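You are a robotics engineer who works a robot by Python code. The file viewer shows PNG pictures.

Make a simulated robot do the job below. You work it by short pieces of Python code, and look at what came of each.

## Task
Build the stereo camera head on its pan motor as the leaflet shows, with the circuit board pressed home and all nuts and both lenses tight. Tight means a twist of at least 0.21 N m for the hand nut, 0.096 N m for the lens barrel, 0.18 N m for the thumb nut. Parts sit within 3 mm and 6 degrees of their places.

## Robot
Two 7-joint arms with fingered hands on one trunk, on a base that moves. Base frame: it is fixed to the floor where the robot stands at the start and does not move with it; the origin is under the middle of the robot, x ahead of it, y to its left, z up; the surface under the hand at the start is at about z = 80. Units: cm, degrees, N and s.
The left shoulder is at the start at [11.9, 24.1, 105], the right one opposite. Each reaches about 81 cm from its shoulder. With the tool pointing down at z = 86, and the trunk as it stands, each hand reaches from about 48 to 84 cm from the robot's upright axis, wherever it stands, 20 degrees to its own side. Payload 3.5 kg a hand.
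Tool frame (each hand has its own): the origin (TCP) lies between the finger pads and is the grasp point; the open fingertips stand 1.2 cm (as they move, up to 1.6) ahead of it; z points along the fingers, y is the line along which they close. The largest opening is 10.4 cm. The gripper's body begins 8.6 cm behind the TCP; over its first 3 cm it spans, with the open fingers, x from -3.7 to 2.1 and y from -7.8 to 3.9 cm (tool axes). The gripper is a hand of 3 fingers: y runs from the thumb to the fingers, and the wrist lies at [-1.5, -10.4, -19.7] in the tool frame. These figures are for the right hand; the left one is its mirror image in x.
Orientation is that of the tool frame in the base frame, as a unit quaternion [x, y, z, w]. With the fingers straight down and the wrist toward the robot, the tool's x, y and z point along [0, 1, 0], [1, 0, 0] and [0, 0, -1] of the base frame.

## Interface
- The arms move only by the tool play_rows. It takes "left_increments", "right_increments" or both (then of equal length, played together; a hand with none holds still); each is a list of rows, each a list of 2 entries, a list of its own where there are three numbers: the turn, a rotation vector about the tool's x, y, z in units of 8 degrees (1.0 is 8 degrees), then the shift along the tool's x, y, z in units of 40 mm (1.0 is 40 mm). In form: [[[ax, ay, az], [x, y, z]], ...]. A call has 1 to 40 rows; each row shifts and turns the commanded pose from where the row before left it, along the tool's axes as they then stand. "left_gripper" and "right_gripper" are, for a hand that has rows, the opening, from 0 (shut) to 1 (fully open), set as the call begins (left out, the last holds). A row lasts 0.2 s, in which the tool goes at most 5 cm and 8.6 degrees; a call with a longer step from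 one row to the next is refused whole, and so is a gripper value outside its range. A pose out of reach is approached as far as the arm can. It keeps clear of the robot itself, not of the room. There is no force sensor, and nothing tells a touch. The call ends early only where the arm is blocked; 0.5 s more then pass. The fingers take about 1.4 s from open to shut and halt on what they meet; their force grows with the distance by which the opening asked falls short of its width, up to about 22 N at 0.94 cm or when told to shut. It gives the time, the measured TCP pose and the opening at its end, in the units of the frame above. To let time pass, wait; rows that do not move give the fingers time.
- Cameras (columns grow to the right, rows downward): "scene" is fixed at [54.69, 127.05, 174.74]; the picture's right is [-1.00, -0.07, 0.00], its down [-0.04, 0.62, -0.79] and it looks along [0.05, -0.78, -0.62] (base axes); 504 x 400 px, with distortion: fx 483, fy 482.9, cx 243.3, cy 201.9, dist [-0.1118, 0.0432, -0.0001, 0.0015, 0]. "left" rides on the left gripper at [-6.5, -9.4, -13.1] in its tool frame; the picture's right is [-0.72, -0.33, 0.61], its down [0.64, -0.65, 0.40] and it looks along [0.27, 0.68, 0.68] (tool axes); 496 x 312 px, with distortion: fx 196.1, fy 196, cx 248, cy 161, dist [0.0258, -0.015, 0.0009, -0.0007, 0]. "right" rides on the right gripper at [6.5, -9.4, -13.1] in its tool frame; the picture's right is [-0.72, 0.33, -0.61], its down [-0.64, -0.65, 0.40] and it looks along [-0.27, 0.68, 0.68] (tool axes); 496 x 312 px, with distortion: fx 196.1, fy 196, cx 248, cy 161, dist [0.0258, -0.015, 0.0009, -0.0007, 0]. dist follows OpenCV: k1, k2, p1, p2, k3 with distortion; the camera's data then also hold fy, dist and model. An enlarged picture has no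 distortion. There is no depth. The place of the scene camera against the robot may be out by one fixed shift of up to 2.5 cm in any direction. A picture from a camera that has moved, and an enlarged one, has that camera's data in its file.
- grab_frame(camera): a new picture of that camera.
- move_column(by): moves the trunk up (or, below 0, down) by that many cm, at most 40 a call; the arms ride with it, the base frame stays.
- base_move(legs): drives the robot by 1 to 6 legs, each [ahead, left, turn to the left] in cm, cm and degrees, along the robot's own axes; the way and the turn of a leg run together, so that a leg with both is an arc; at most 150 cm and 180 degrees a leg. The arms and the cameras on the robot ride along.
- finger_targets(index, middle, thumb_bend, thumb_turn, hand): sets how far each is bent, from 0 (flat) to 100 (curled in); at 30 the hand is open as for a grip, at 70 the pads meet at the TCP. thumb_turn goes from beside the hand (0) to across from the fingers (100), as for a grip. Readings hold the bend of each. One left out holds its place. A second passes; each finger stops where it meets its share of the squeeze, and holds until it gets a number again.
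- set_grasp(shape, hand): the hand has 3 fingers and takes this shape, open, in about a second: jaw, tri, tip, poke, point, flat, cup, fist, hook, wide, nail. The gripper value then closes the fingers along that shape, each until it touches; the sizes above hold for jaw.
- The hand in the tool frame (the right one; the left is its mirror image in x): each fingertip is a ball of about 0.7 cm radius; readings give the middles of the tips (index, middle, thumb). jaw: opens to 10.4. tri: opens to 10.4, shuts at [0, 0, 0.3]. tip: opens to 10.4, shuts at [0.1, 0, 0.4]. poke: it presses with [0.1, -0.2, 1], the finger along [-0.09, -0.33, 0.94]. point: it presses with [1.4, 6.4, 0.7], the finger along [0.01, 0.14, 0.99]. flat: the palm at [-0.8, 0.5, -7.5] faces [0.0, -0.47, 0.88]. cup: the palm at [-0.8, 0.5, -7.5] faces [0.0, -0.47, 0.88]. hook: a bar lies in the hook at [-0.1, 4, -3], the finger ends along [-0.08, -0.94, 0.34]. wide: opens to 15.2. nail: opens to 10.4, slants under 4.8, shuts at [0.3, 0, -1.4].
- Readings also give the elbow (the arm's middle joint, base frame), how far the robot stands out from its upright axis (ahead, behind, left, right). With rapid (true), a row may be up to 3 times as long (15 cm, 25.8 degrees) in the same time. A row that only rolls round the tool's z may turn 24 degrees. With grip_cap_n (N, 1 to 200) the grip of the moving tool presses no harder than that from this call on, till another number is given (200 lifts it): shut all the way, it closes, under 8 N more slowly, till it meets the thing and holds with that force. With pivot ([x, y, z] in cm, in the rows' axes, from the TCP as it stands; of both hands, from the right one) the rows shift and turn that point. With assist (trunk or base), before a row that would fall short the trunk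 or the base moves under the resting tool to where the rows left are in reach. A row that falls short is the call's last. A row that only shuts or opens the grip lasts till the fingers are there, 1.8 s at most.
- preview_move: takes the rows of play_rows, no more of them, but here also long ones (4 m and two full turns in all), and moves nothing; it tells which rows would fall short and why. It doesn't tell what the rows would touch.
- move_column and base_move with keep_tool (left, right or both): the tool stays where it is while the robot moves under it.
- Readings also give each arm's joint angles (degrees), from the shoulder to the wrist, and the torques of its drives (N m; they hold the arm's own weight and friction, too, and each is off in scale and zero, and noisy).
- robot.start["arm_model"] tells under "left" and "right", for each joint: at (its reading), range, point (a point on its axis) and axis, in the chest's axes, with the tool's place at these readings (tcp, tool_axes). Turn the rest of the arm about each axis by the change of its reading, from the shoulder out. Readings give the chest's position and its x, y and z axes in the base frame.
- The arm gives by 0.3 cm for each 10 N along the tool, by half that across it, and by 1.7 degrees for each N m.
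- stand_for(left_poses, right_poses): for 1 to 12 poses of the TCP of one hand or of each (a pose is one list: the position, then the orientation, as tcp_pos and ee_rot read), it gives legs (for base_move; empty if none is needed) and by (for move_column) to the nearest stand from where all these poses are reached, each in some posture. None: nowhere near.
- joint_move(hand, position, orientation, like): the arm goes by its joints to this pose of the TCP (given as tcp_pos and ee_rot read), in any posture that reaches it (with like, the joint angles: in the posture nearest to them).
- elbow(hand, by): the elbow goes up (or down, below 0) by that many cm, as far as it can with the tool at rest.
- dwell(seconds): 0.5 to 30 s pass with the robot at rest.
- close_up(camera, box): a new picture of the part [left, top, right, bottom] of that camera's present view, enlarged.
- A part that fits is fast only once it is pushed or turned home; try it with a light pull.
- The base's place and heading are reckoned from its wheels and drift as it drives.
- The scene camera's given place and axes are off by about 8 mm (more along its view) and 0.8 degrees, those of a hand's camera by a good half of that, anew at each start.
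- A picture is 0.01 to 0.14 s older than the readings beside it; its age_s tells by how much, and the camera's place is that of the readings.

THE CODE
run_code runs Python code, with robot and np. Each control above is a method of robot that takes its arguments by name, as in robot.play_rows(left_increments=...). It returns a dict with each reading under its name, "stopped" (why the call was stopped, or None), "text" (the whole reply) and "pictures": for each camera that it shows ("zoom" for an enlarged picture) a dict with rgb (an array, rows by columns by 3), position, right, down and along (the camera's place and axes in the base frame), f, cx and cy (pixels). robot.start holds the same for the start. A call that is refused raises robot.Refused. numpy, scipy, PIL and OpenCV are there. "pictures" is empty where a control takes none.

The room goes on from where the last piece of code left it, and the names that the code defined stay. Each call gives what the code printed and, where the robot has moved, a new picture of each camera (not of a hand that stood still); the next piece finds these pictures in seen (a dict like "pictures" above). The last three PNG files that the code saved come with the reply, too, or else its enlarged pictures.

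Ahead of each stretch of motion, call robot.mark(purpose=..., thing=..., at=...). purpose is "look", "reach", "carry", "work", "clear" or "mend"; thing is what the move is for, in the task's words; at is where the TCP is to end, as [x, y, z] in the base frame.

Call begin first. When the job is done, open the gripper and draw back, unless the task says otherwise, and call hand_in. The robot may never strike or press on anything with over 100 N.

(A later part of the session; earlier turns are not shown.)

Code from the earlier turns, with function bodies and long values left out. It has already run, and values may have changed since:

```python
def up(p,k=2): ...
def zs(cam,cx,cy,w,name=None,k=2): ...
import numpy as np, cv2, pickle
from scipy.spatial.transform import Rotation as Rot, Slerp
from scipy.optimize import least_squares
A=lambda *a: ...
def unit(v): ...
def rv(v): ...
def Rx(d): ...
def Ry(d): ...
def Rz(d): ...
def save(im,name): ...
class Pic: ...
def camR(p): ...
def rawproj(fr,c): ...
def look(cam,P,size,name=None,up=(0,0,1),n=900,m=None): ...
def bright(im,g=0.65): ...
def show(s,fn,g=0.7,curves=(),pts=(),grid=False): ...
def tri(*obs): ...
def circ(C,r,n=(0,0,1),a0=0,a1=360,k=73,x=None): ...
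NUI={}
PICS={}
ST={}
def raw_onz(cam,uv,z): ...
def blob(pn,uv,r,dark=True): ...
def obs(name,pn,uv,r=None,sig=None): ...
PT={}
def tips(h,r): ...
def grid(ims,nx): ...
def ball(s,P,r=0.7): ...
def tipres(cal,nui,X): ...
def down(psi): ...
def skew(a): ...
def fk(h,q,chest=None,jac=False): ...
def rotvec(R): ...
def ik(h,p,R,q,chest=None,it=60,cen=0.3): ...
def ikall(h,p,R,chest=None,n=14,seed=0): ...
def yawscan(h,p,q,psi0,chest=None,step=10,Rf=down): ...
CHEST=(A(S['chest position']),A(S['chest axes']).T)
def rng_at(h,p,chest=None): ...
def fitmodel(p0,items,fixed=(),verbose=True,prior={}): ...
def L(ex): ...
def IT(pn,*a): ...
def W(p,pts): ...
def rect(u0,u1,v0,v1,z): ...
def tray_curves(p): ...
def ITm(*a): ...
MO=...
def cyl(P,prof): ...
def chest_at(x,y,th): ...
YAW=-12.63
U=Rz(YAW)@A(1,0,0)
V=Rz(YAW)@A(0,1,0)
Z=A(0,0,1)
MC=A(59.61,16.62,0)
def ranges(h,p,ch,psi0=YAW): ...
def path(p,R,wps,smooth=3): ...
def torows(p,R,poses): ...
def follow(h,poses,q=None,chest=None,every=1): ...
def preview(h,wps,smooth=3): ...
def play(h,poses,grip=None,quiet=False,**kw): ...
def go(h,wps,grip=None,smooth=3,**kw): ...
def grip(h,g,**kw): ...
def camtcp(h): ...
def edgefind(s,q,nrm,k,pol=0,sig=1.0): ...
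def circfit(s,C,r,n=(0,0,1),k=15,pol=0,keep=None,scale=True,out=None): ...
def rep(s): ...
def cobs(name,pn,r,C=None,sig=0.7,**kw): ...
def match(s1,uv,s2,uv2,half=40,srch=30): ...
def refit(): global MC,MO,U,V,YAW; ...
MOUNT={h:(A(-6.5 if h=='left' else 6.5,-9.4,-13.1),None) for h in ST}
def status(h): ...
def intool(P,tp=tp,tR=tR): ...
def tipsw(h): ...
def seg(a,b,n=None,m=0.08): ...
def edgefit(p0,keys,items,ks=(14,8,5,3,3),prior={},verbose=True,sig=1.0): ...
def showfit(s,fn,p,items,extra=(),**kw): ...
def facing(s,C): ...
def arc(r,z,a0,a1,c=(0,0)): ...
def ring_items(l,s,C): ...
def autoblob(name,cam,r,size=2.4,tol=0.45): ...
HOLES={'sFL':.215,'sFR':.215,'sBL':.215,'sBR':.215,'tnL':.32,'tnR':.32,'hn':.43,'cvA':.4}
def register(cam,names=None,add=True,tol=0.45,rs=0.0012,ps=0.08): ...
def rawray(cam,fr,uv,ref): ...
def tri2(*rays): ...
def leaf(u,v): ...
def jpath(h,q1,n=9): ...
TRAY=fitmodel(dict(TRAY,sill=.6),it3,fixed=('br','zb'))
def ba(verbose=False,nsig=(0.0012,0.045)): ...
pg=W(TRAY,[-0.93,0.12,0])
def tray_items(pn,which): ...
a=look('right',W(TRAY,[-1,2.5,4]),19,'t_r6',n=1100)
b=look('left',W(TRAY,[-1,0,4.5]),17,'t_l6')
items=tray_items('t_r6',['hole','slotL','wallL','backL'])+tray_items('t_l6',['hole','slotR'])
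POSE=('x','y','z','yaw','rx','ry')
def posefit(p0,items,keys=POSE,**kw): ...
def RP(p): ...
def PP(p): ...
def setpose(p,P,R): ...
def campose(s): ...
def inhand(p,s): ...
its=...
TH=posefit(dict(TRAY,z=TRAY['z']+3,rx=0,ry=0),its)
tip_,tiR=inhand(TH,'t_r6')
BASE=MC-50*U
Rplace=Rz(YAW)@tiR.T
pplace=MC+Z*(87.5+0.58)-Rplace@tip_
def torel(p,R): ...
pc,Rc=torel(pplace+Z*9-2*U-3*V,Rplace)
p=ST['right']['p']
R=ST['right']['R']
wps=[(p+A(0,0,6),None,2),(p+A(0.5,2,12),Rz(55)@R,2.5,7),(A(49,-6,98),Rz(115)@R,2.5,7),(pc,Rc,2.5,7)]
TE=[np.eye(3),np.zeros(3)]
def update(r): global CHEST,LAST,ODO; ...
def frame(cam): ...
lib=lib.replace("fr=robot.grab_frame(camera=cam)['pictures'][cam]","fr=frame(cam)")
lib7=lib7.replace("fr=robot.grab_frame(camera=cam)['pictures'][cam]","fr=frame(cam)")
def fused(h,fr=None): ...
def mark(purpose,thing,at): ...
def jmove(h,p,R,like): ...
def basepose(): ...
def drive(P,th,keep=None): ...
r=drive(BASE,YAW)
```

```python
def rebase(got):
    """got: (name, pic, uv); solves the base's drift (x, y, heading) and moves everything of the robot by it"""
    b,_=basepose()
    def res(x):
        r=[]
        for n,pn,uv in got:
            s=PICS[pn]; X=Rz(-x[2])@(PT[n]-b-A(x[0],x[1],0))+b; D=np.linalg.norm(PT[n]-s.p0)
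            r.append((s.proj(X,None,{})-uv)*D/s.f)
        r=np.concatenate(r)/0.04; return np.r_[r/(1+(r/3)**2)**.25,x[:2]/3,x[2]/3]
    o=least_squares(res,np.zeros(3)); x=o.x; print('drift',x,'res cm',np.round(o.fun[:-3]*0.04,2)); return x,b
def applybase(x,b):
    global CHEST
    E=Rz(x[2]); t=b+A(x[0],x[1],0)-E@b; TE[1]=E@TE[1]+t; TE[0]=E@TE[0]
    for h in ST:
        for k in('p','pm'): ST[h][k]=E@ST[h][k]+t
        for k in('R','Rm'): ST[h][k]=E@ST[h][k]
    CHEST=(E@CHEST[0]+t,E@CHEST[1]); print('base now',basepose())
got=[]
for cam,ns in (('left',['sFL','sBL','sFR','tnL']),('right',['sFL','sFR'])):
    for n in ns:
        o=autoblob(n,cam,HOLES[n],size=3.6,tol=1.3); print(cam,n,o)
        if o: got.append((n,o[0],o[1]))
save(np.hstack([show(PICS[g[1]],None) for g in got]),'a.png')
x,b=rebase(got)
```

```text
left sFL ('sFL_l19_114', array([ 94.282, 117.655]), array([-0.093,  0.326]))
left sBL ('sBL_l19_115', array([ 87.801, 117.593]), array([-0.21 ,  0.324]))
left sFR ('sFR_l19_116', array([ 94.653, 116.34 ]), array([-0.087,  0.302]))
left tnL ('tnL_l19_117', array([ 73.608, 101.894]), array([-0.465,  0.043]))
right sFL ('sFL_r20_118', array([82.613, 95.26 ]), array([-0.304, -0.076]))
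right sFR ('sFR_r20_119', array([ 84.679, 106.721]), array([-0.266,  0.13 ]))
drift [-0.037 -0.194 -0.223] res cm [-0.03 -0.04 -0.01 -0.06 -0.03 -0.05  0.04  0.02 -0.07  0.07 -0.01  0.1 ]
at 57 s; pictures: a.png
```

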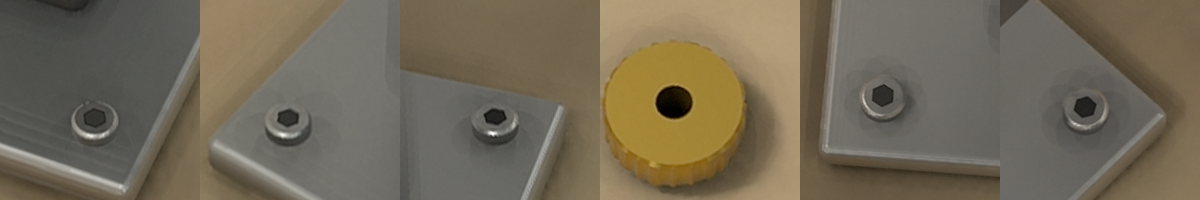

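```python
applybase(x,b)
for h in ST: ST[h]['p']=ST[h]['p']+A(-0.03,-0.2,-0.03); ST[h]['R']=Rz(-0.12)@ST[h]['R']
register('left'); register('right',['sFL','sFR'])
def samecam(s0,s1):
    "picture s1 redrawn in the camera-fixed view of s0"
    H=A([[s1.f,0,s1.c[0]],[0,s1.f,s1.c[1]],[0,0,1]])@s1.Q.T@s0.Q@np.linalg.inv(A([[s0.f,0,s0.c[0]],[0,s0.f,s0.c[1]],[0,0,1]]))
    return cv2.warpPerspective(s1.rgb,H,s0.rgb.shape[1::-1],flags=cv2.INTER_CUBIC|cv2.WARP_INVERSE_MAP),H
def held(p,ih,h):
    tp,tR=fused(h); return setpose(p,tp+tR@ih[0],tR@ih[1])
def track(items0,pn0,pn1,half=16,srch=25,mc=0.75):
    "carry picked points on a held part from one hand picture over to another"
    s0,s1=PICS[pn0],PICS[pn1]; im,H=samecam(s0,s1); t=Pic(); t.rgb=bright(im); u=Pic(); u.rgb=bright(s0.rgb); out=[]; sh=[]
    for f,pn,uv in items0:
        if pn!=pn0: continue
        try: q,c=match(u,np.round(uv),t,np.round(uv),half,srch)
        except Exception: continue
        q=q+A(uv)-np.round(uv)
        if c>mc: w=H@np.r_[q,1]; out.append((f,pn1,w[:2]/w[2])); sh.append(np.round(q-uv,1).tolist())
    print('moved',sh); return out
TH=held(TH,(tip_,tiR),'right')
a=look('right',W(TH,[-1,2.5,1]),19,'t_r7',n=1100); its7=track(its,'t_r6','t_r7')
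b=look('left',W(TH,[-1,2,1]),20,'t_l7',n=1000)
show(a,'a.png',curves=tray_curves(TH)); show(b,'b.png',curves=tray_curves(TH))
```

```text
base now (array([10.493, 27.816,  0.   ]), np.float64(-11.823081542897048))
register l21 shift [ 0.008 -0.038 -0.029] rot [-0.045  0.     0.056] {'sFL': [-0.01, 0.01], 'sBL': [-0.0, -0.02], 'tnL': [0.0, 0.02]}
register r22 shift [-0.036  0.065 -0.048] rot [0.029 0.018 0.008] {'sFL': [0.0, 0.0], 'sFR': [-0.0, 0.0]}
moved [[-1.0, 1.2], [-4.2, 1.9], [-2.8, 2.6], [-1.6, 0.8], [3.0, -2.3], [-5.4, -0.7], [-5.0, -2.7], [5.2, -1.4], [-0.9, -0.7]]
at 57 s; pictures: a.png, b.png
```

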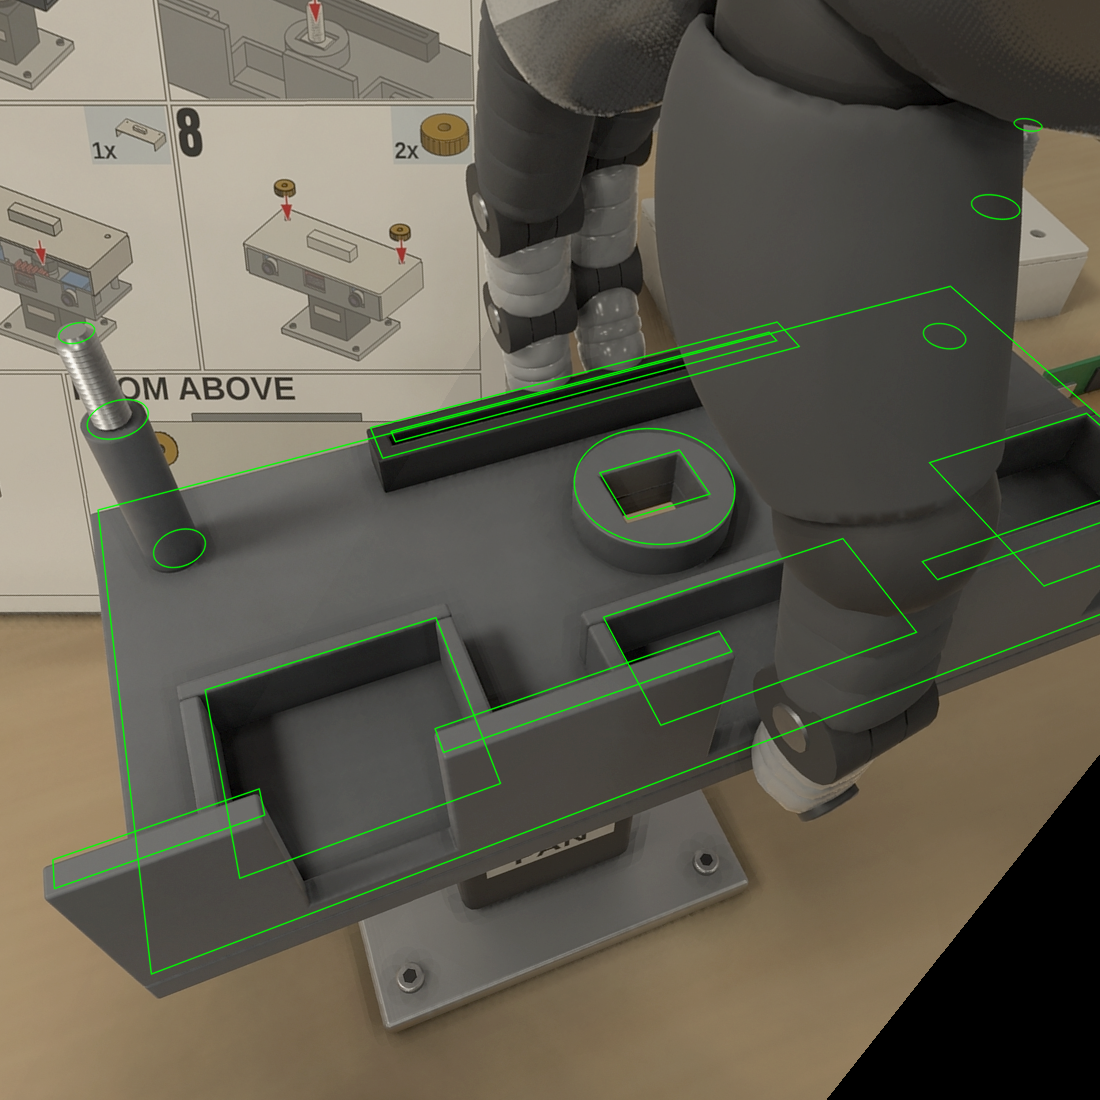

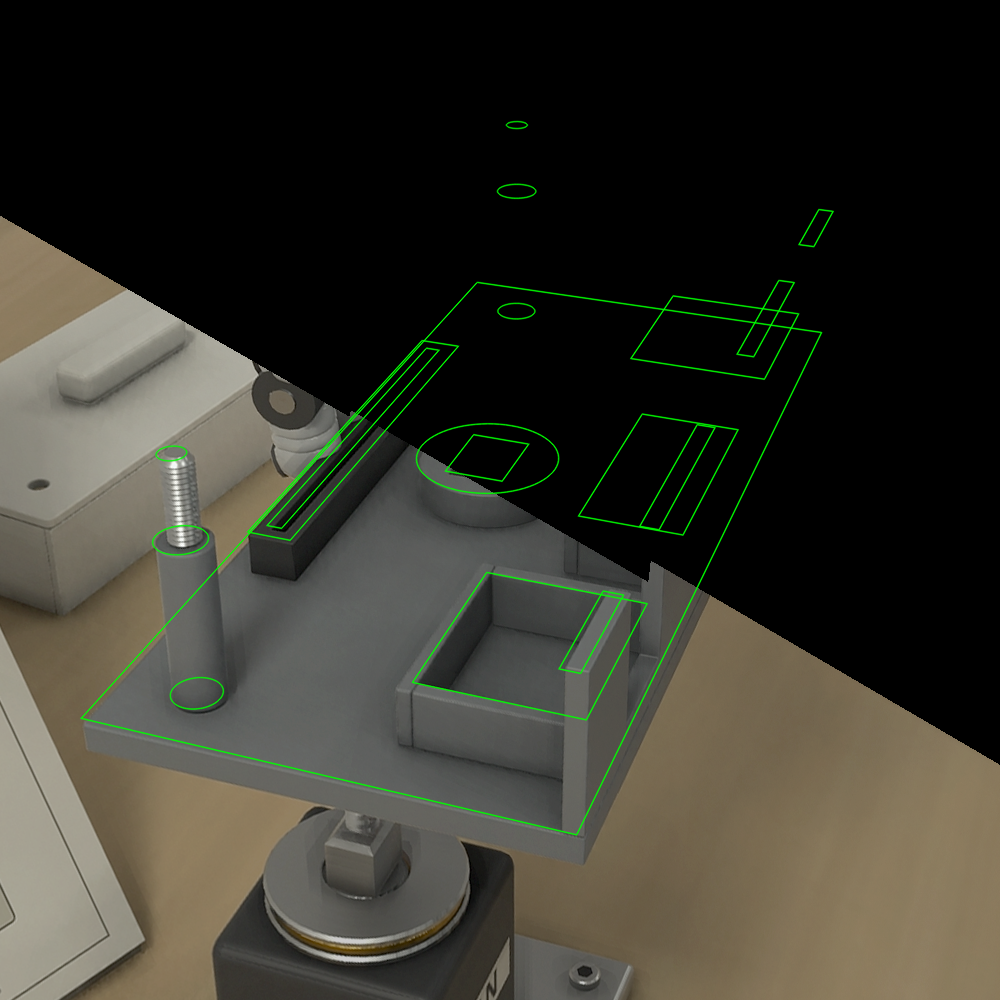

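```python
Rplace=Rz(YAW)@tiR.T; zfloor=MO['z0']+0.58
def tray_tcp(zf): return MC+Z*zf-Rplace@tip_
zh=MO['zs']+0.45+0.58
go('right',[(tray_tcp(zh+2.2),Rplace,2),(tray_tcp(zh),Rplace,1)])
register('left'); register('right',['sFL','sFR'])
TH=held(TH,(tip_,tiR),'right')
a=look('right',W(TH,[-1,2.5,1]),19,'t_r8',n=1100); b=look('left',W(TH,[-1,2,0.5]),17,'t_l8',n=1100)
show(a,'a.png',curves=tray_curves(TH)); show(b,'b.png',curves=tray_curves(TH))
```

```text
right t=59.0 stop=None cmd=[58.56  17.197 92.591] real-cmd=[ 0.003 -0.029 -0.016] rot=[-0.112  0.1    0.057] gap=8.07 bend=[39.0, 39.0, 40.0, 99.0]
   tips=[[0.66, 4.7, 0.36], [-1.09, 4.78, 0.4], [-0.05, -4.84, 0.27]] q=[ 139.2   13.  -106.9  117.6 -104.1   78.   -73.3] tq=[13.85  2.49  7.68 -1.91 -0.72  0.15  0.13]
register l23 shift [ 0.006 -0.028 -0.022] rot [-0.041 -0.001  0.054] {'sFL': [-0.01, 0.01], 'sBL': [-0.0, -0.02], 'tnL': [0.0, 0.02]}
register r24 shift [-0.044  0.118 -0.065] rot [ 0.048  0.017 -0.004] {'sFL': [-0.0, -0.0], 'sFR': [0.0, 0.01]}
at 59 s; pictures: scene, right, a.png, b.png
```

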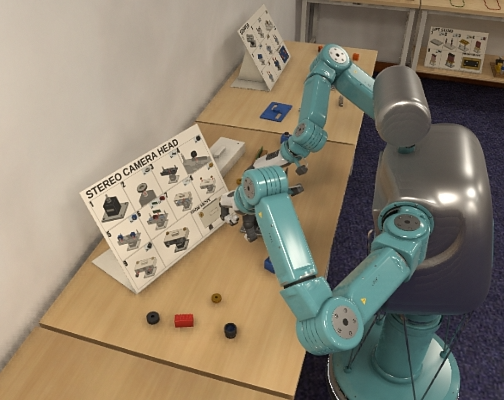

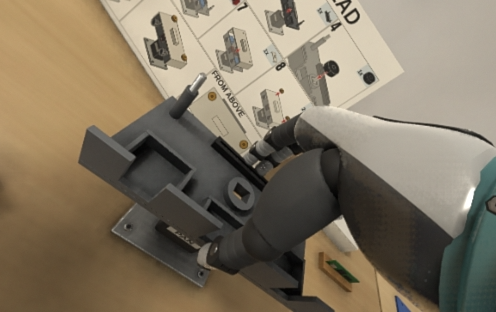

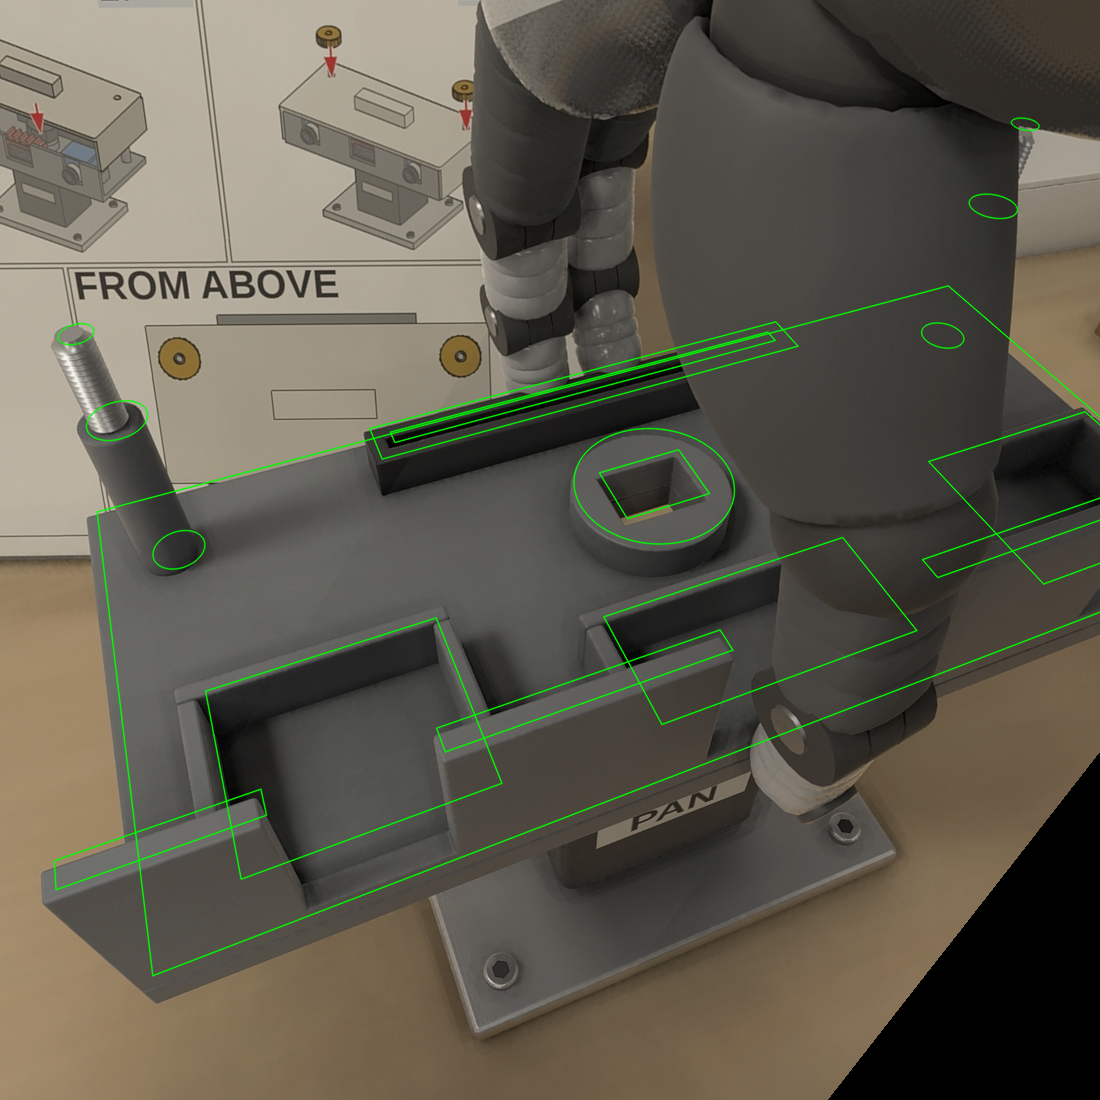

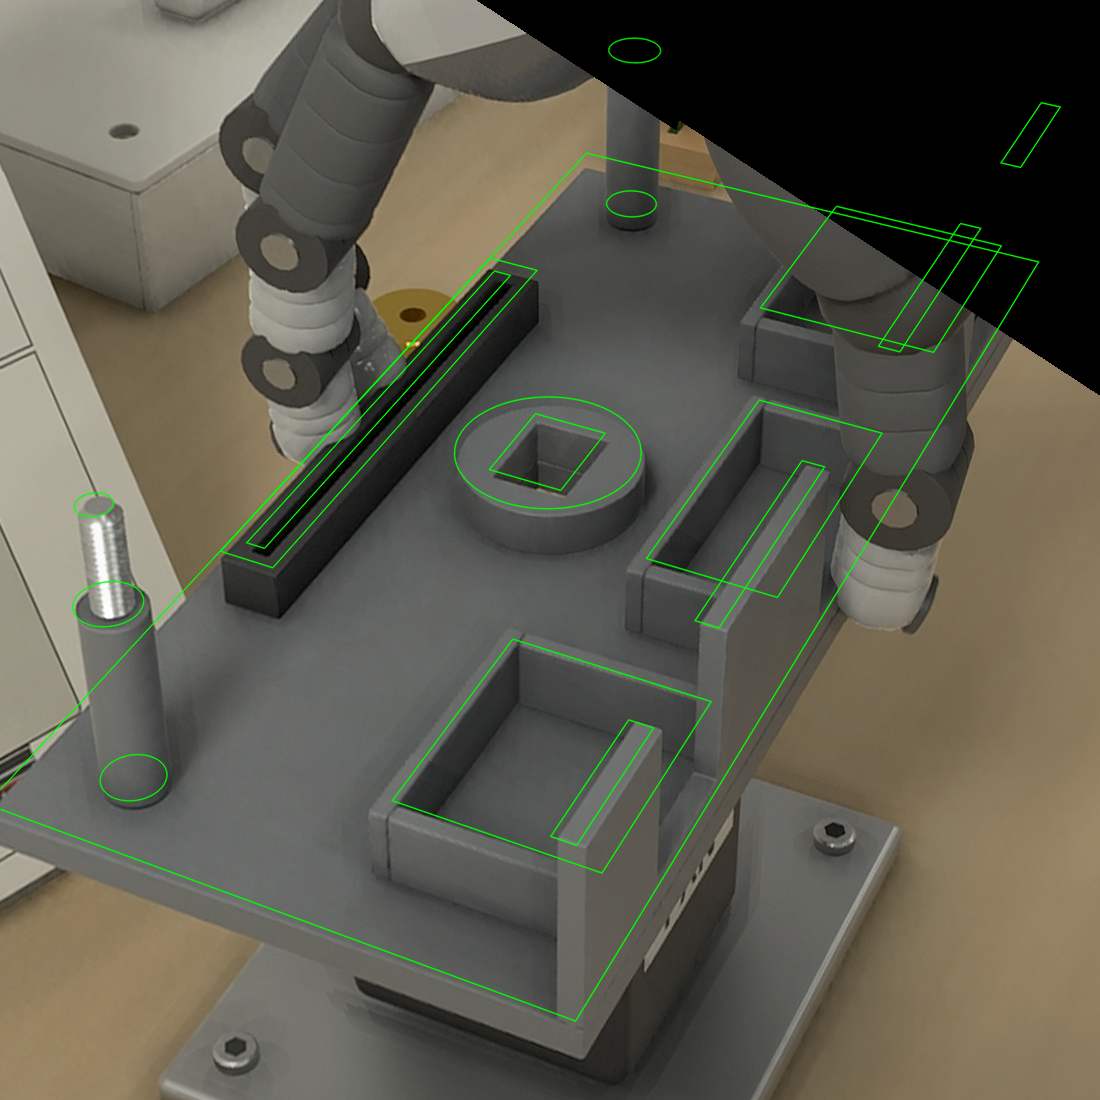

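```python
its8=IT('t_r8','hs,hv,bh',(597,479),'hs,-hv,bh',(676,456),'-hs,-hv,bh',(707,499),'-hs,hv,bh',(623,524),'pu,pv,sh',(71,337),'U1,V,0',(87,518),'-U0+wt,V,WH',(41,874),'-U0,V,WH',(43,903),'-U0,V,-t',(157,1003),'-U0+wt,n2,WH',(257,797),'-U0+wt,n1,WH',(434,735),'s0,sv,0',(382,494),'-cu+kt,c1+kt,kh',(173,692),'-cu+kt,c0-kt,kh',(443,606))
its8+=IT('t_l8','hs,-hv,bh',(538,424),'-hs,-hv,bh',(608,442),'-hs,hv,bh',(565,497),'hs,hv,bh',(492,477),'pu,pv,sh',(98,505),'U1,-V,0',(585,168),'s1,sv,slh',(223,558),'s0,sv,slh',(277,574),'s0,sv,0',(279,618),'s0,-sv,slh',(539,282),'-U0+wt,V,WH',(557,838),'-U0,V,WH',(586,848),'-U0,V,-t',(584,1059),'-U0+wt,n2,WH',(634,722),'-U0,n2,WH',(661,729),'-U0+wt,n1,WH',(698,622),'-U0,n1,WH',(725,630),'-cu,c0,kh',(519,641),'-cu+kt,c1+kt,0',(372,873))
TH=posefit(TH,its8); d=W(TH,[0,0,-.58])-MC; print('offset u,v',d@U,d@V,'bottom z',d[2],YAW)
for pn in ('t_r8','t_l8'): posefit(TH,[i for i in its8 if i[1]==pn])
```

```text
x=59.380(0.01), y=16.879(0.01), z=91.595(0.01), yaw=-12.267(0.05), rx=0.603(0.07), ry=0.373(0.09)
 rms 1.57 [((698, 622), [3.6, 1.1]), ((519, 641), [-1.4, 3.6])]
offset u,v -0.12168201300193218 0.11751943384518732 bottom z 91.01495270928321 -12.57412316516904
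x=59.349(0.02), y=16.878(0.01), z=91.658(0.02), yaw=-12.113(0.09), rx=0.521(0.13), ry=0.562(0.15)
 rms 1.33 [((71, 337), [-4.2, -0.8])]
x=59.370(0.02), y=16.922(0.05), z=91.614(0.04), yaw=-12.323(0.06), rx=0.721(0.09), ry=0.369(0.12)
 rms 1.41 [((698, 622), [3.6, 1.3]), ((519, 641), [-1.7, 3.9])]
at 59 s; pictures: none, as the robot has not moved
```

```python
def steer(h,p,P,R):
    "commanded tool pose that takes the held part from its measured pose p to (P, R)"
    dR=R@RP(p).T; return A(P)+dR@(ST[h]['p']-PP(p)),dR@ST[h]['R']
p1,R1=steer('right',TH,MC+Z*(91.1+0.58-0.35),Rz(YAW)); p2=p1-Z*(91.1-0.35-89.08)
go('right',[(p1,R1,0.4),(p2,R1,0.6)])
register('left',add=False); register('right',['sFL','sFR'],add=False)
def follow_pts(items0,p0,p1,pn0,pn1,half=14,srch=14,mc=0.7):
    "find the picked points of a part again after it moved from pose p0 to about p1"
    s0,s1=PICS[pn0],PICS[pn1]; out=[]; g0=bright(s0.rgb).astype(np.float32); g1=bright(s1.rgb).astype(np.float32)
    for f,pn,uv in items0:
        if pn!=pn0: continue
        X0=f(p0); c0,R0=s0.pose(); e=[X0,X0+R0[:,0]*.3,X0+R0[:,1]*.3]; e1=[PP(p1)+RP(p1)@RP(p0).T@(x-PP(p0)) for x in e]
        q0=s0.proj(A(e)); q1=s1.proj(A(e1)); q0=q0+(A(uv)-q0[0]); M=cv2.getAffineTransform(np.float32(q1-q1[0]+half),np.float32(q0))
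        t=cv2.warpAffine(g0,M,(2*half+1,2*half+1),flags=cv2.INTER_CUBIC|cv2.WARP_INVERSE_MAP); X,Y=np.round(q1[0]).astype(int); k=half+srch
        if X<k or Y<k or X>=g1.shape[1]-k or Y>=g1.shape[0]-k: continue
        m=cv2.matchTemplate(g1[Y-k:Y+k+1,X-k:X+k+1],t,cv2.TM_CCOEFF_NORMED); j,i=np.unravel_index(m.argmax(),m.shape)
        if m.max()<mc or min(i,j)<1 or max(i,j)>=2*srch: continue
        sp=lambda a,b,c:0.5*(a-c)/(a-2*b+c); out.append((f,pn1,tuple(np.round(A(X-srch+i+sp(*m[j,i-1:i+2]),Y-srch+j+sp(*m[j-1:j+2,i])),1).tolist())))
    print(pn1,len(out),'points'); return out
TH1=setpose(TH,MC+Z*(89.08+.58),Rz(YAW))
a=look('right',W(TH1,[-1,2.5,1]),19,'t_r9',n=1100); b=look('left',W(TH1,[-1,2,0.5]),17,'t_l9',n=1100)
its9=follow_pts(its8,TH,TH1,'t_r8','t_r9')+follow_pts(its8,TH,TH1,'t_l8','t_l9')
TH1=posefit(TH1,its9); d=W(TH1,[0,0,-.58])-MC; print('offset u,v',d@U,d@V,'bottom z',d[2])
st=cyl(MC,[(.32,MO['zs'])])
show(look('right',MC+Z*90.3,5),'a.png',curves=tray_curves(TH1)+st); show(look('left',MC+Z*90.3,5),'b.png',curves=tray_curves(TH1)+st)
```

```text
right t=60.6 stop=None cmd=[58.648 17.078 90.649] real-cmd=[-0.119  0.02  -0.083] rot=[ 0.124  0.315 -0.168] gap=8.07 bend=[39.0, 39.0, 40.0, 99.0]
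   tips=[[0.66, 4.7, 0.36], [-1.09, 4.78, 0.4], [-0.05, -4.84, 0.27]] q=[ 137.3   11.9 -108.8  118.2 -106.8   77.9  -70.7] tq=[14.03  2.11  7.68 -2.15 -0.7   0.26  0.14]
register l25 shift [ 0.012 -0.03  -0.029] rot [-0.041 -0.002  0.058] {'sFL': [-0.01, 0.01], 'sBL': [-0.0, -0.02], 'tnL': [0.0, 0.02]}
register r26 shift [-0.047  0.081 -0.024] rot [0.024 0.015 0.005] {'sFL': [-0.0, 0.01]}
t_r9 12 points
t_l9 19 points
x=59.344(0.01), y=16.760(0.01), z=89.621(0.01), yaw=-12.751(0.05), rx=0.271(0.07), ry=0.236(0.10)
 rms 1.68 [((581.0, 1066.8), [-1.0, -4.3]), ((521.2, 643.1), [-2.0, 3.6])]
offset u,v -0.12933131198954662 -0.010007654177090985 bottom z 89.04137436454393
at 61 s; pictures: scene, right, a.png, b.png
```

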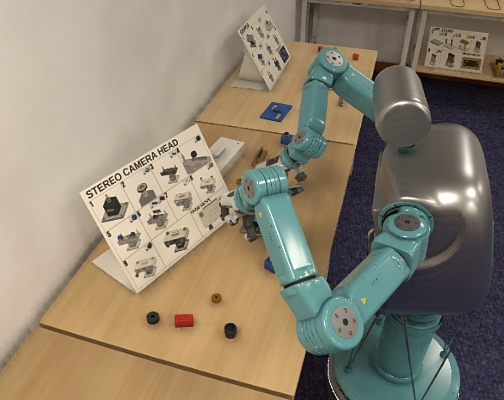

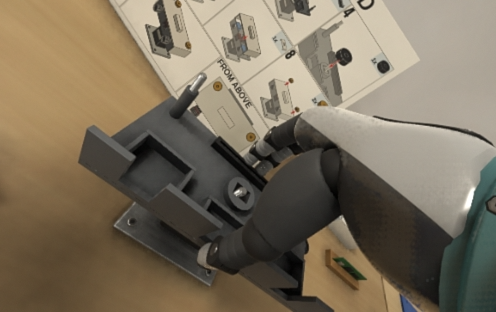

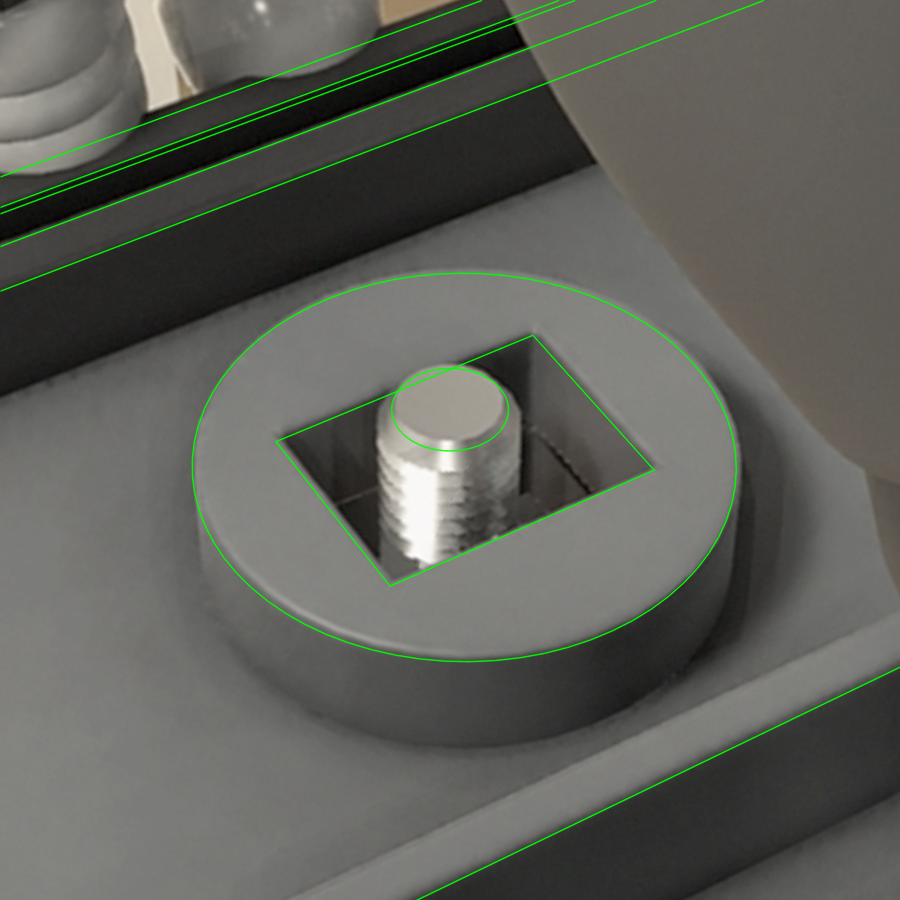

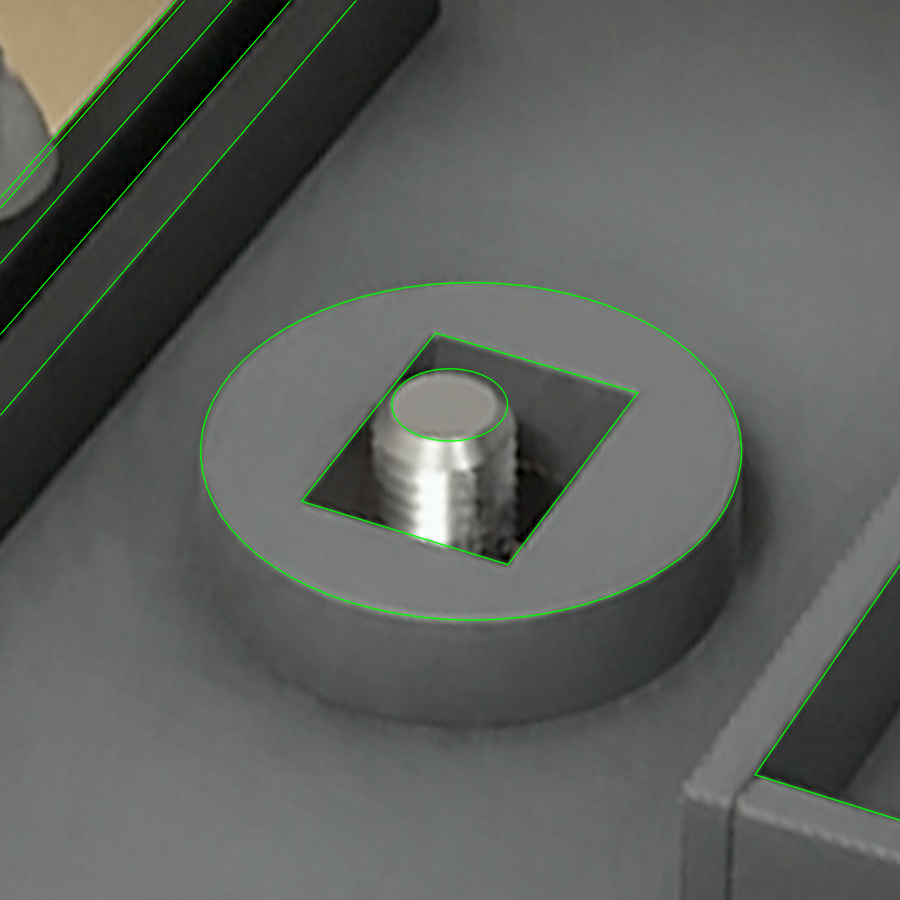

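```python
p=ST['right']['p']; R=ST['right']['R']
go('right',[(p+0.14*U-0.05*Z,R,0.15),(p+0.14*U-0.6*Z,R,0.25),(p+0.14*U-1.56*Z,R,0.4)])
register('left',add=False); register('right',['sFL','sFR'],add=False)
TH2=setpose(TH,MC+Z*(87.5+.58),Rz(YAW))
a=look('right',W(TH2,[-1,2.5,1]),19,'t_r10',n=1100); b=look('left',W(TH2,[-1,2,0.5]),17,'t_l10',n=1100)
its10=follow_pts(its9,TH1,TH2,'t_r9','t_r10',srch=25)+follow_pts(its9,TH1,TH2,'t_l9','t_l10',srch=25)
TH2=posefit(TH2,its10); d=W(TH2,[0,0,-.58])-MC; print('offset u,v',d@U,d@V,'bottom z',d[2])
show(look('right',MC+Z*89,5),'a.png',curves=tray_curves(TH2)+st); show(b,'b.png')
```

```text
right t=63.4 stop=None cmd=[58.785 17.048 89.089] real-cmd=[-0.106  0.009  0.099] rot=[ 0.141  0.312 -0.139] gap=8.07 bend=[39.0, 39.0, 40.0, 99.0]
   tips=[[0.66, 4.7, 0.36], [-1.09, 4.78, 0.4], [-0.05, -4.84, 0.27]] q=[ 135.8   11.4 -110.1  118.5 -109.    77.5  -69.2] tq=[13.82  2.59  7.16 -1.48 -0.43  0.35  0.07]
register l27 shift [ 0.011 -0.033 -0.031] rot [-0.028  0.008  0.051] {'sFL': [-0.01, -0.0], 'tnL': [0.0, 0.01]}
register r28 shift [-0.086  0.087 -0.066] rot [ 0.031  0.026 -0.002] {'sFL': [0.0, 0.0], 'sFR': [0.0, 0.01]}
t_r10 11 points
t_l10 16 points
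x=59.438(0.01), y=16.726(0.01), z=88.219(0.01), yaw=-12.862(0.05), rx=-0.110(0.09), ry=0.326(0.11)
 rms 4.17 [((696.4, 447.2), [-16.4, -3.9]), ((593.0, 87.5), [-0.7, 16.0]), ((231.3, 533.4), [-10.1, 12.1]), ((539.3, 242.8), [0.9, -3.7])]
offset u,v -0.031577024340855096 -0.026758191329660994 bottom z 87.63855817576558
at 63 s; pictures: scene, right, a.png, b.png
```

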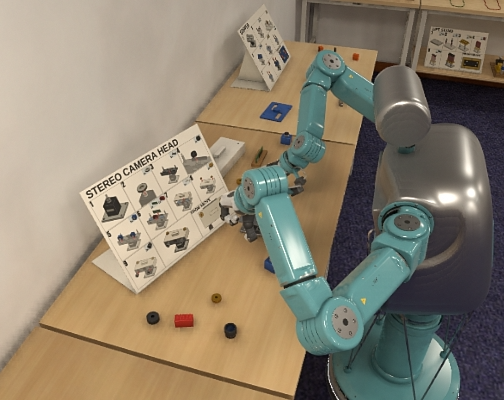

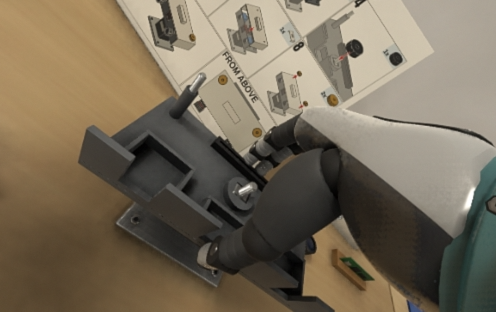

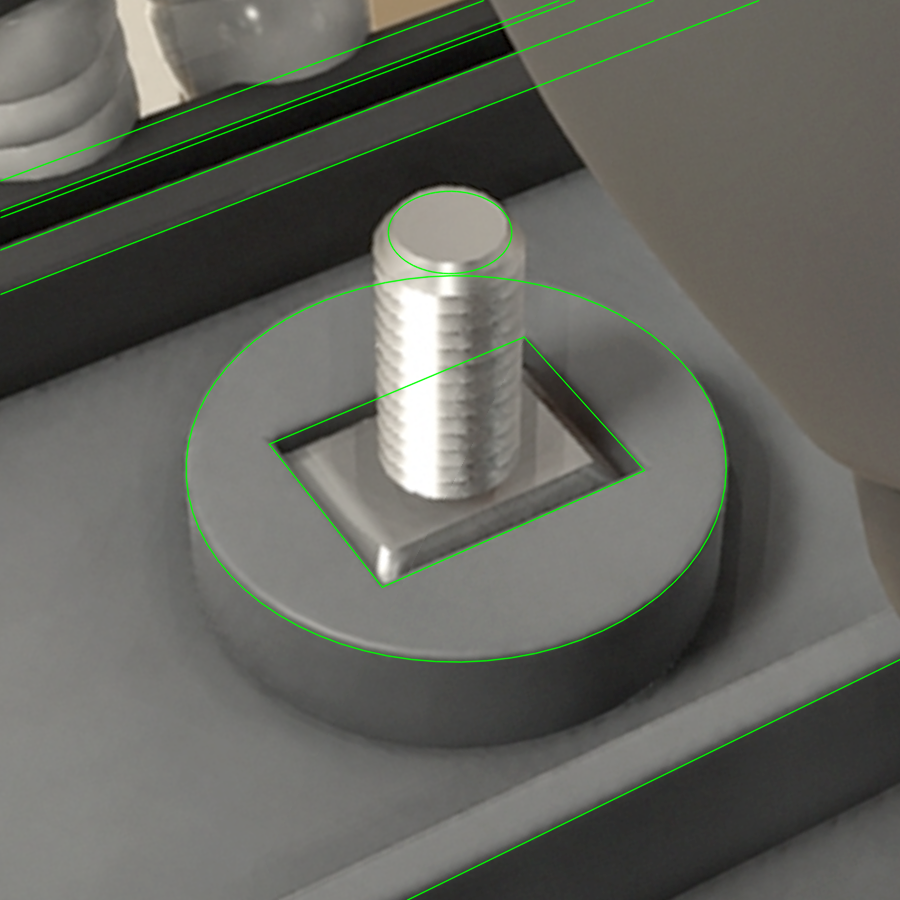

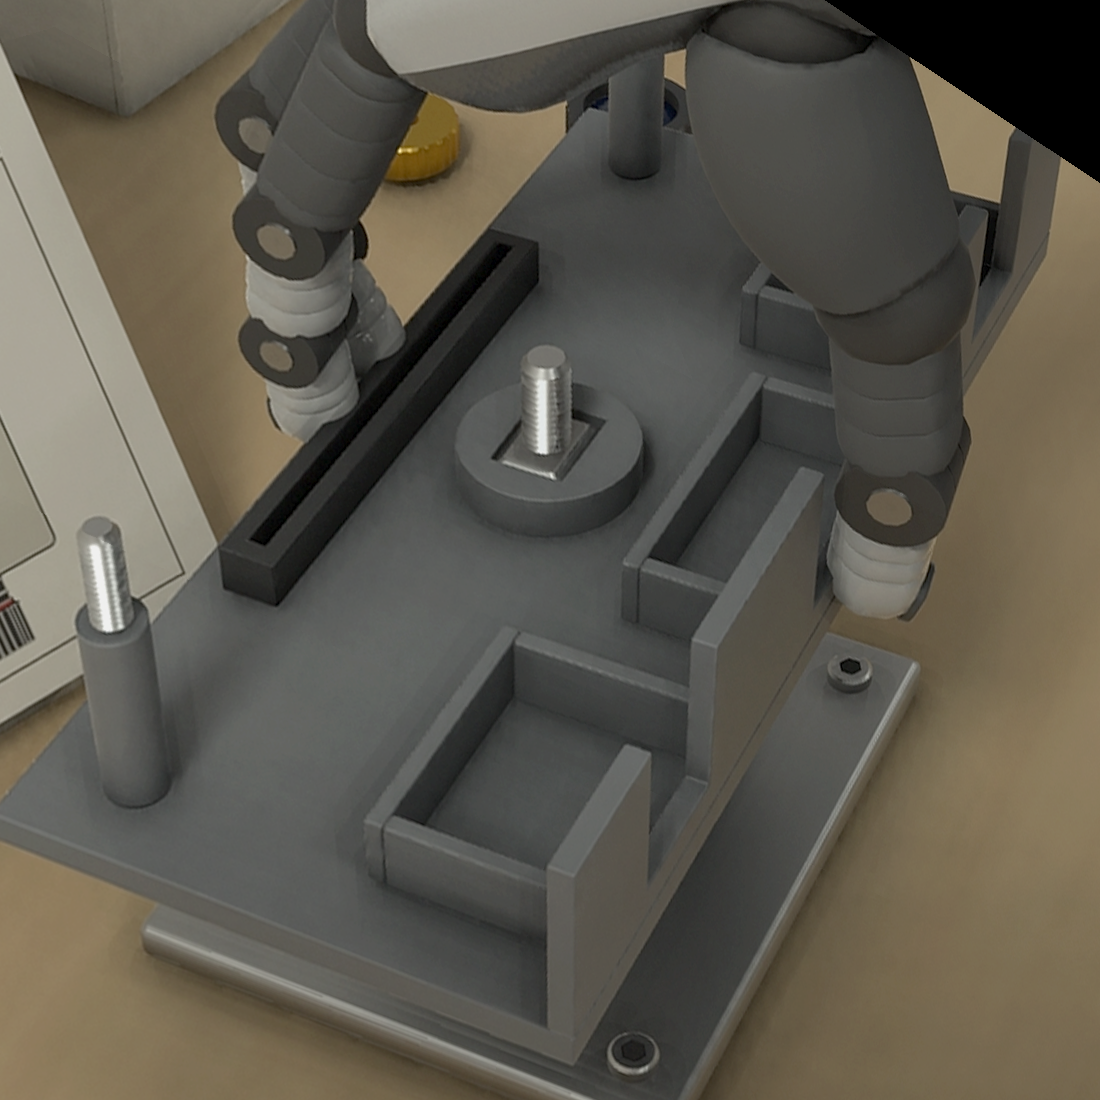

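```python
def rel(x,y,z):
    b,t=basepose(); return b+Rz(t)@A(x,y,z)
p=ST['right']['p']; R=ST['right']['R']; parkR=rel(50,-28,101); RkR=down(YAW+35)
wps=[(p+Z*3,R,1.5),(p+Z*9-2*V,R,3),(parkR,RkR,4)]
preview('right',wps)
mark('clear','tray',parkR)
grip('right',1.0,quiet=True); go('right',wps)
register('left'); register('right')
a=look('right',MC+Z*89,21,'t_r11',n=1100); b=look('left',W(TH2,[-1,2,0.5]),17,'t_l11',n=1100); c=look('left',MC+Z*87,12)
show(a,'a.png',curves=tray_curves(TH2)); show(b,'b.png',curves=tray_curves(TH2))
```

```text
own IK: worst err 0.00, least margin 5, end q [ 110.   71.  -62.  115.  -83.   81. -167.]
14 rows: every row is in reach
right fingertips at the last pose, as now bent (base frame): [[57.9, -7.0, 100.7], [58.6, -8.6, 100.7], [49.4, -11.2, 100.8]]
right t=68.3 stop=None cmd=[ 53.726  -9.785 101.   ] real-cmd=[-0.219 -0.006  0.084] rot=[ 0.105  0.111 -0.018] gap=10.33 bend=[31.0, 30.0, 30.0, 97.0]
   tips=[[0.6, 5.69, 0.31], [-1.11, 5.95, 0.4], [-0.03, -5.89, 0.19]] q=[ 142.7   72.3 -100.1  115.5  -75.9   71.  -168.8] tq=[ 9.5  -4.08  7.18 -0.96  0.   -0.49  0.12]
register l29 shift [ 0.022 -0.046 -0.055] rot [-0.027  0.005  0.048] {'sFL': [-0.01, -0.0], 'tnL': [0.0, 0.01]}
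register r30 shift [-0.044  0.053 -0.025] rot [0.021 0.027 0.02 ] {'tnR': [-0.0, 0.0]}
at 68 s; pictures: scene, right, a.png, b.png
```

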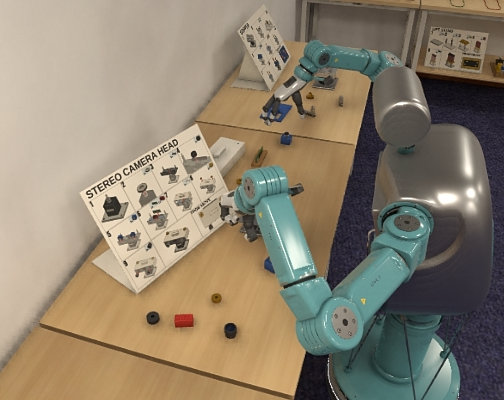

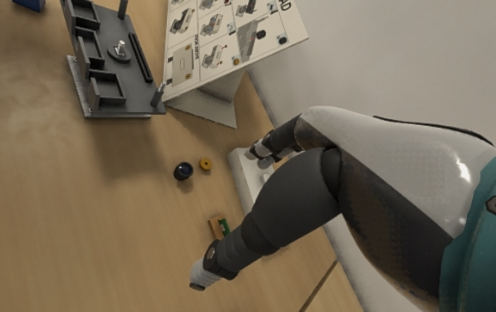

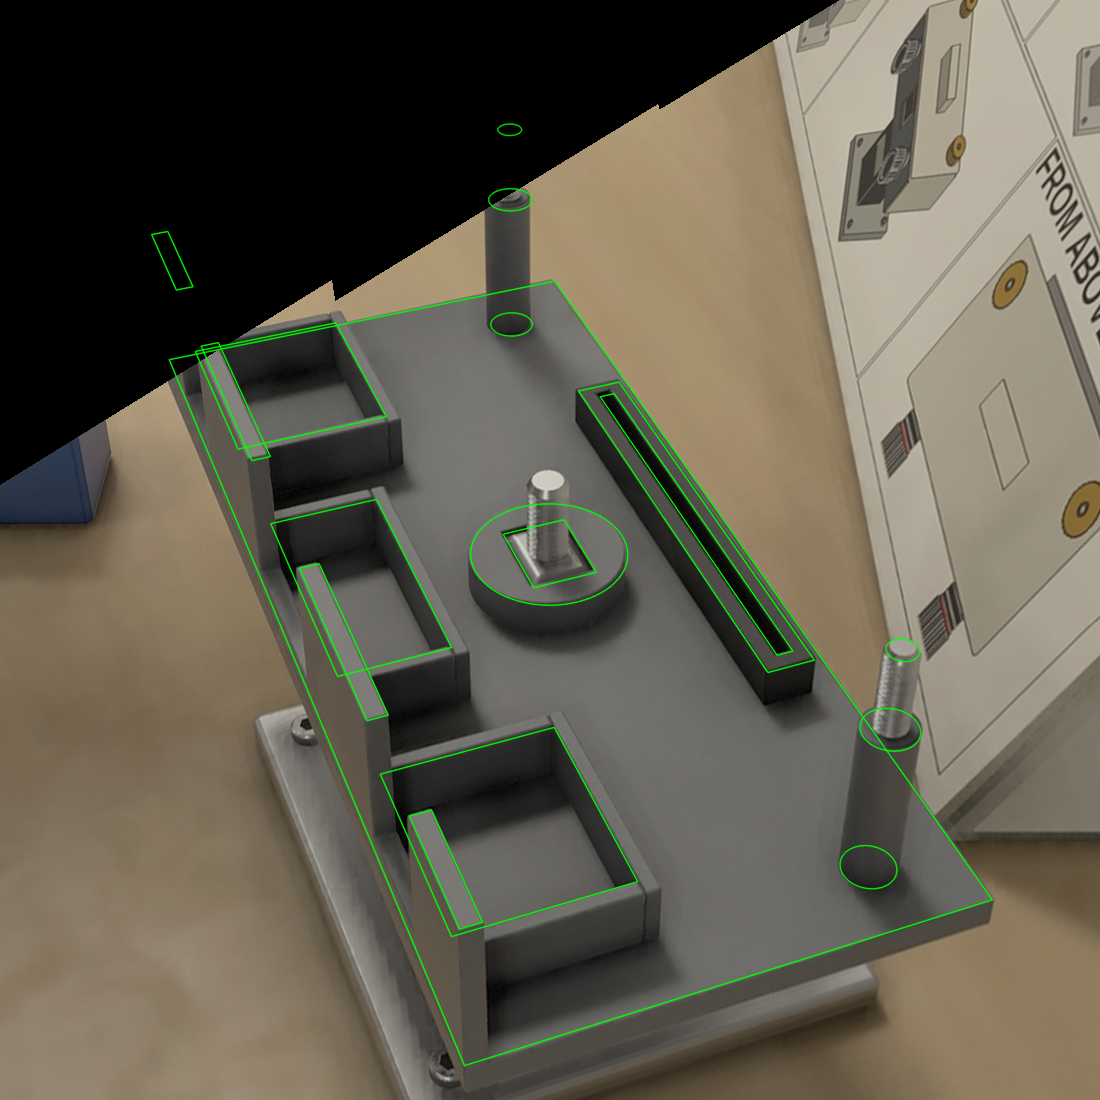

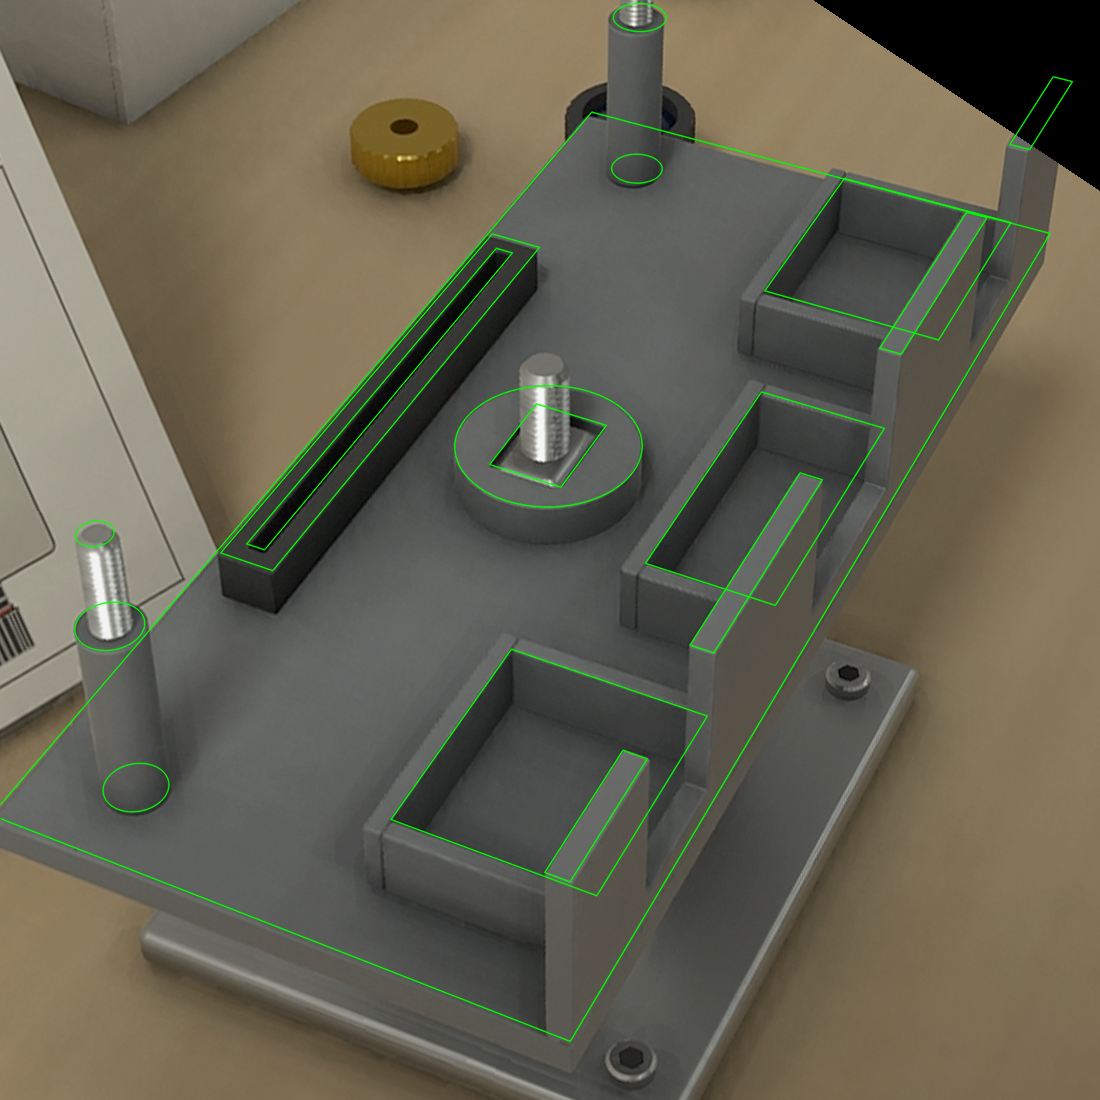

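```python
HNp=PT['hn'].copy(); print(HNp)
Rn=down(42); pn_=HNp-Rn@A(0.25,0,0); pn_[2]=84.5
p=ST['left']['p']
wps=[(pn_+A(-4,-1,7),down(25),4),(pn_,Rn,2.5)]
preview('left',wps+[(pn_-Z*3,None)])
q=follow('left',path(p,ST['left']['R'],wps))
ps=MC+Z*93
w2=[(pn_+A(-6,-2,10),None,4),(ps+A(3,14,5),down(YAW+60),4),(ps,down(YAW+60)),(ps-Z*2.5,None),(None,down(YAW-30)),(None,down(YAW-120))]
preview('left',wps+w2)
for kw in ({},{'pivot':[0.25,0,0]}):
    try: print(robot.preview_move(left_increments=[[[0,0,2],[0,0,0]]],**kw)['text'])
    except Exception as e: print('ERR',e)
```

```text
[83.934 55.314 81.587]
  own IK: worst err 0.00, least margin 28, end q [102.  50. -90.  79.  51. -83.  87.]
16 rows: every row is in reach
left fingertips at the last pose, as now bent (base frame): [[86.6, 57.8, 82.5], [83.2, 55.9, 86.3], [81.4, 53.1, 82.5]]
  own IK: worst err 0.00, least margin 28, end q [107.  51. -92.  80.  54. -85.  86.]
  own IK: worst err 0.00, least margin 14, end q [102.  17. -73.  80. 114. -84. -56.]
28 rows: every row is in reach
left fingertips at the last pose, as now bent (base frame): [[57.3, 14.6, 91.5], [60.5, 16.8, 95.3], [62.0, 19.7, 91.4]]
every row is in reach
left fingertips at the last pose, as now bent (base frame): [[65.0, 43.7, 103.9], [64.1, 47.5, 107.7], [61.8, 49.9, 103.9]]
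every row is in reach
left fingertips at the last pose, as now bent (base frame): [[65.0, 43.7, 103.9], [64.0, 47.5, 107.7], [61.7, 50.0, 103.9]]
at 68 s; pictures: scene
```

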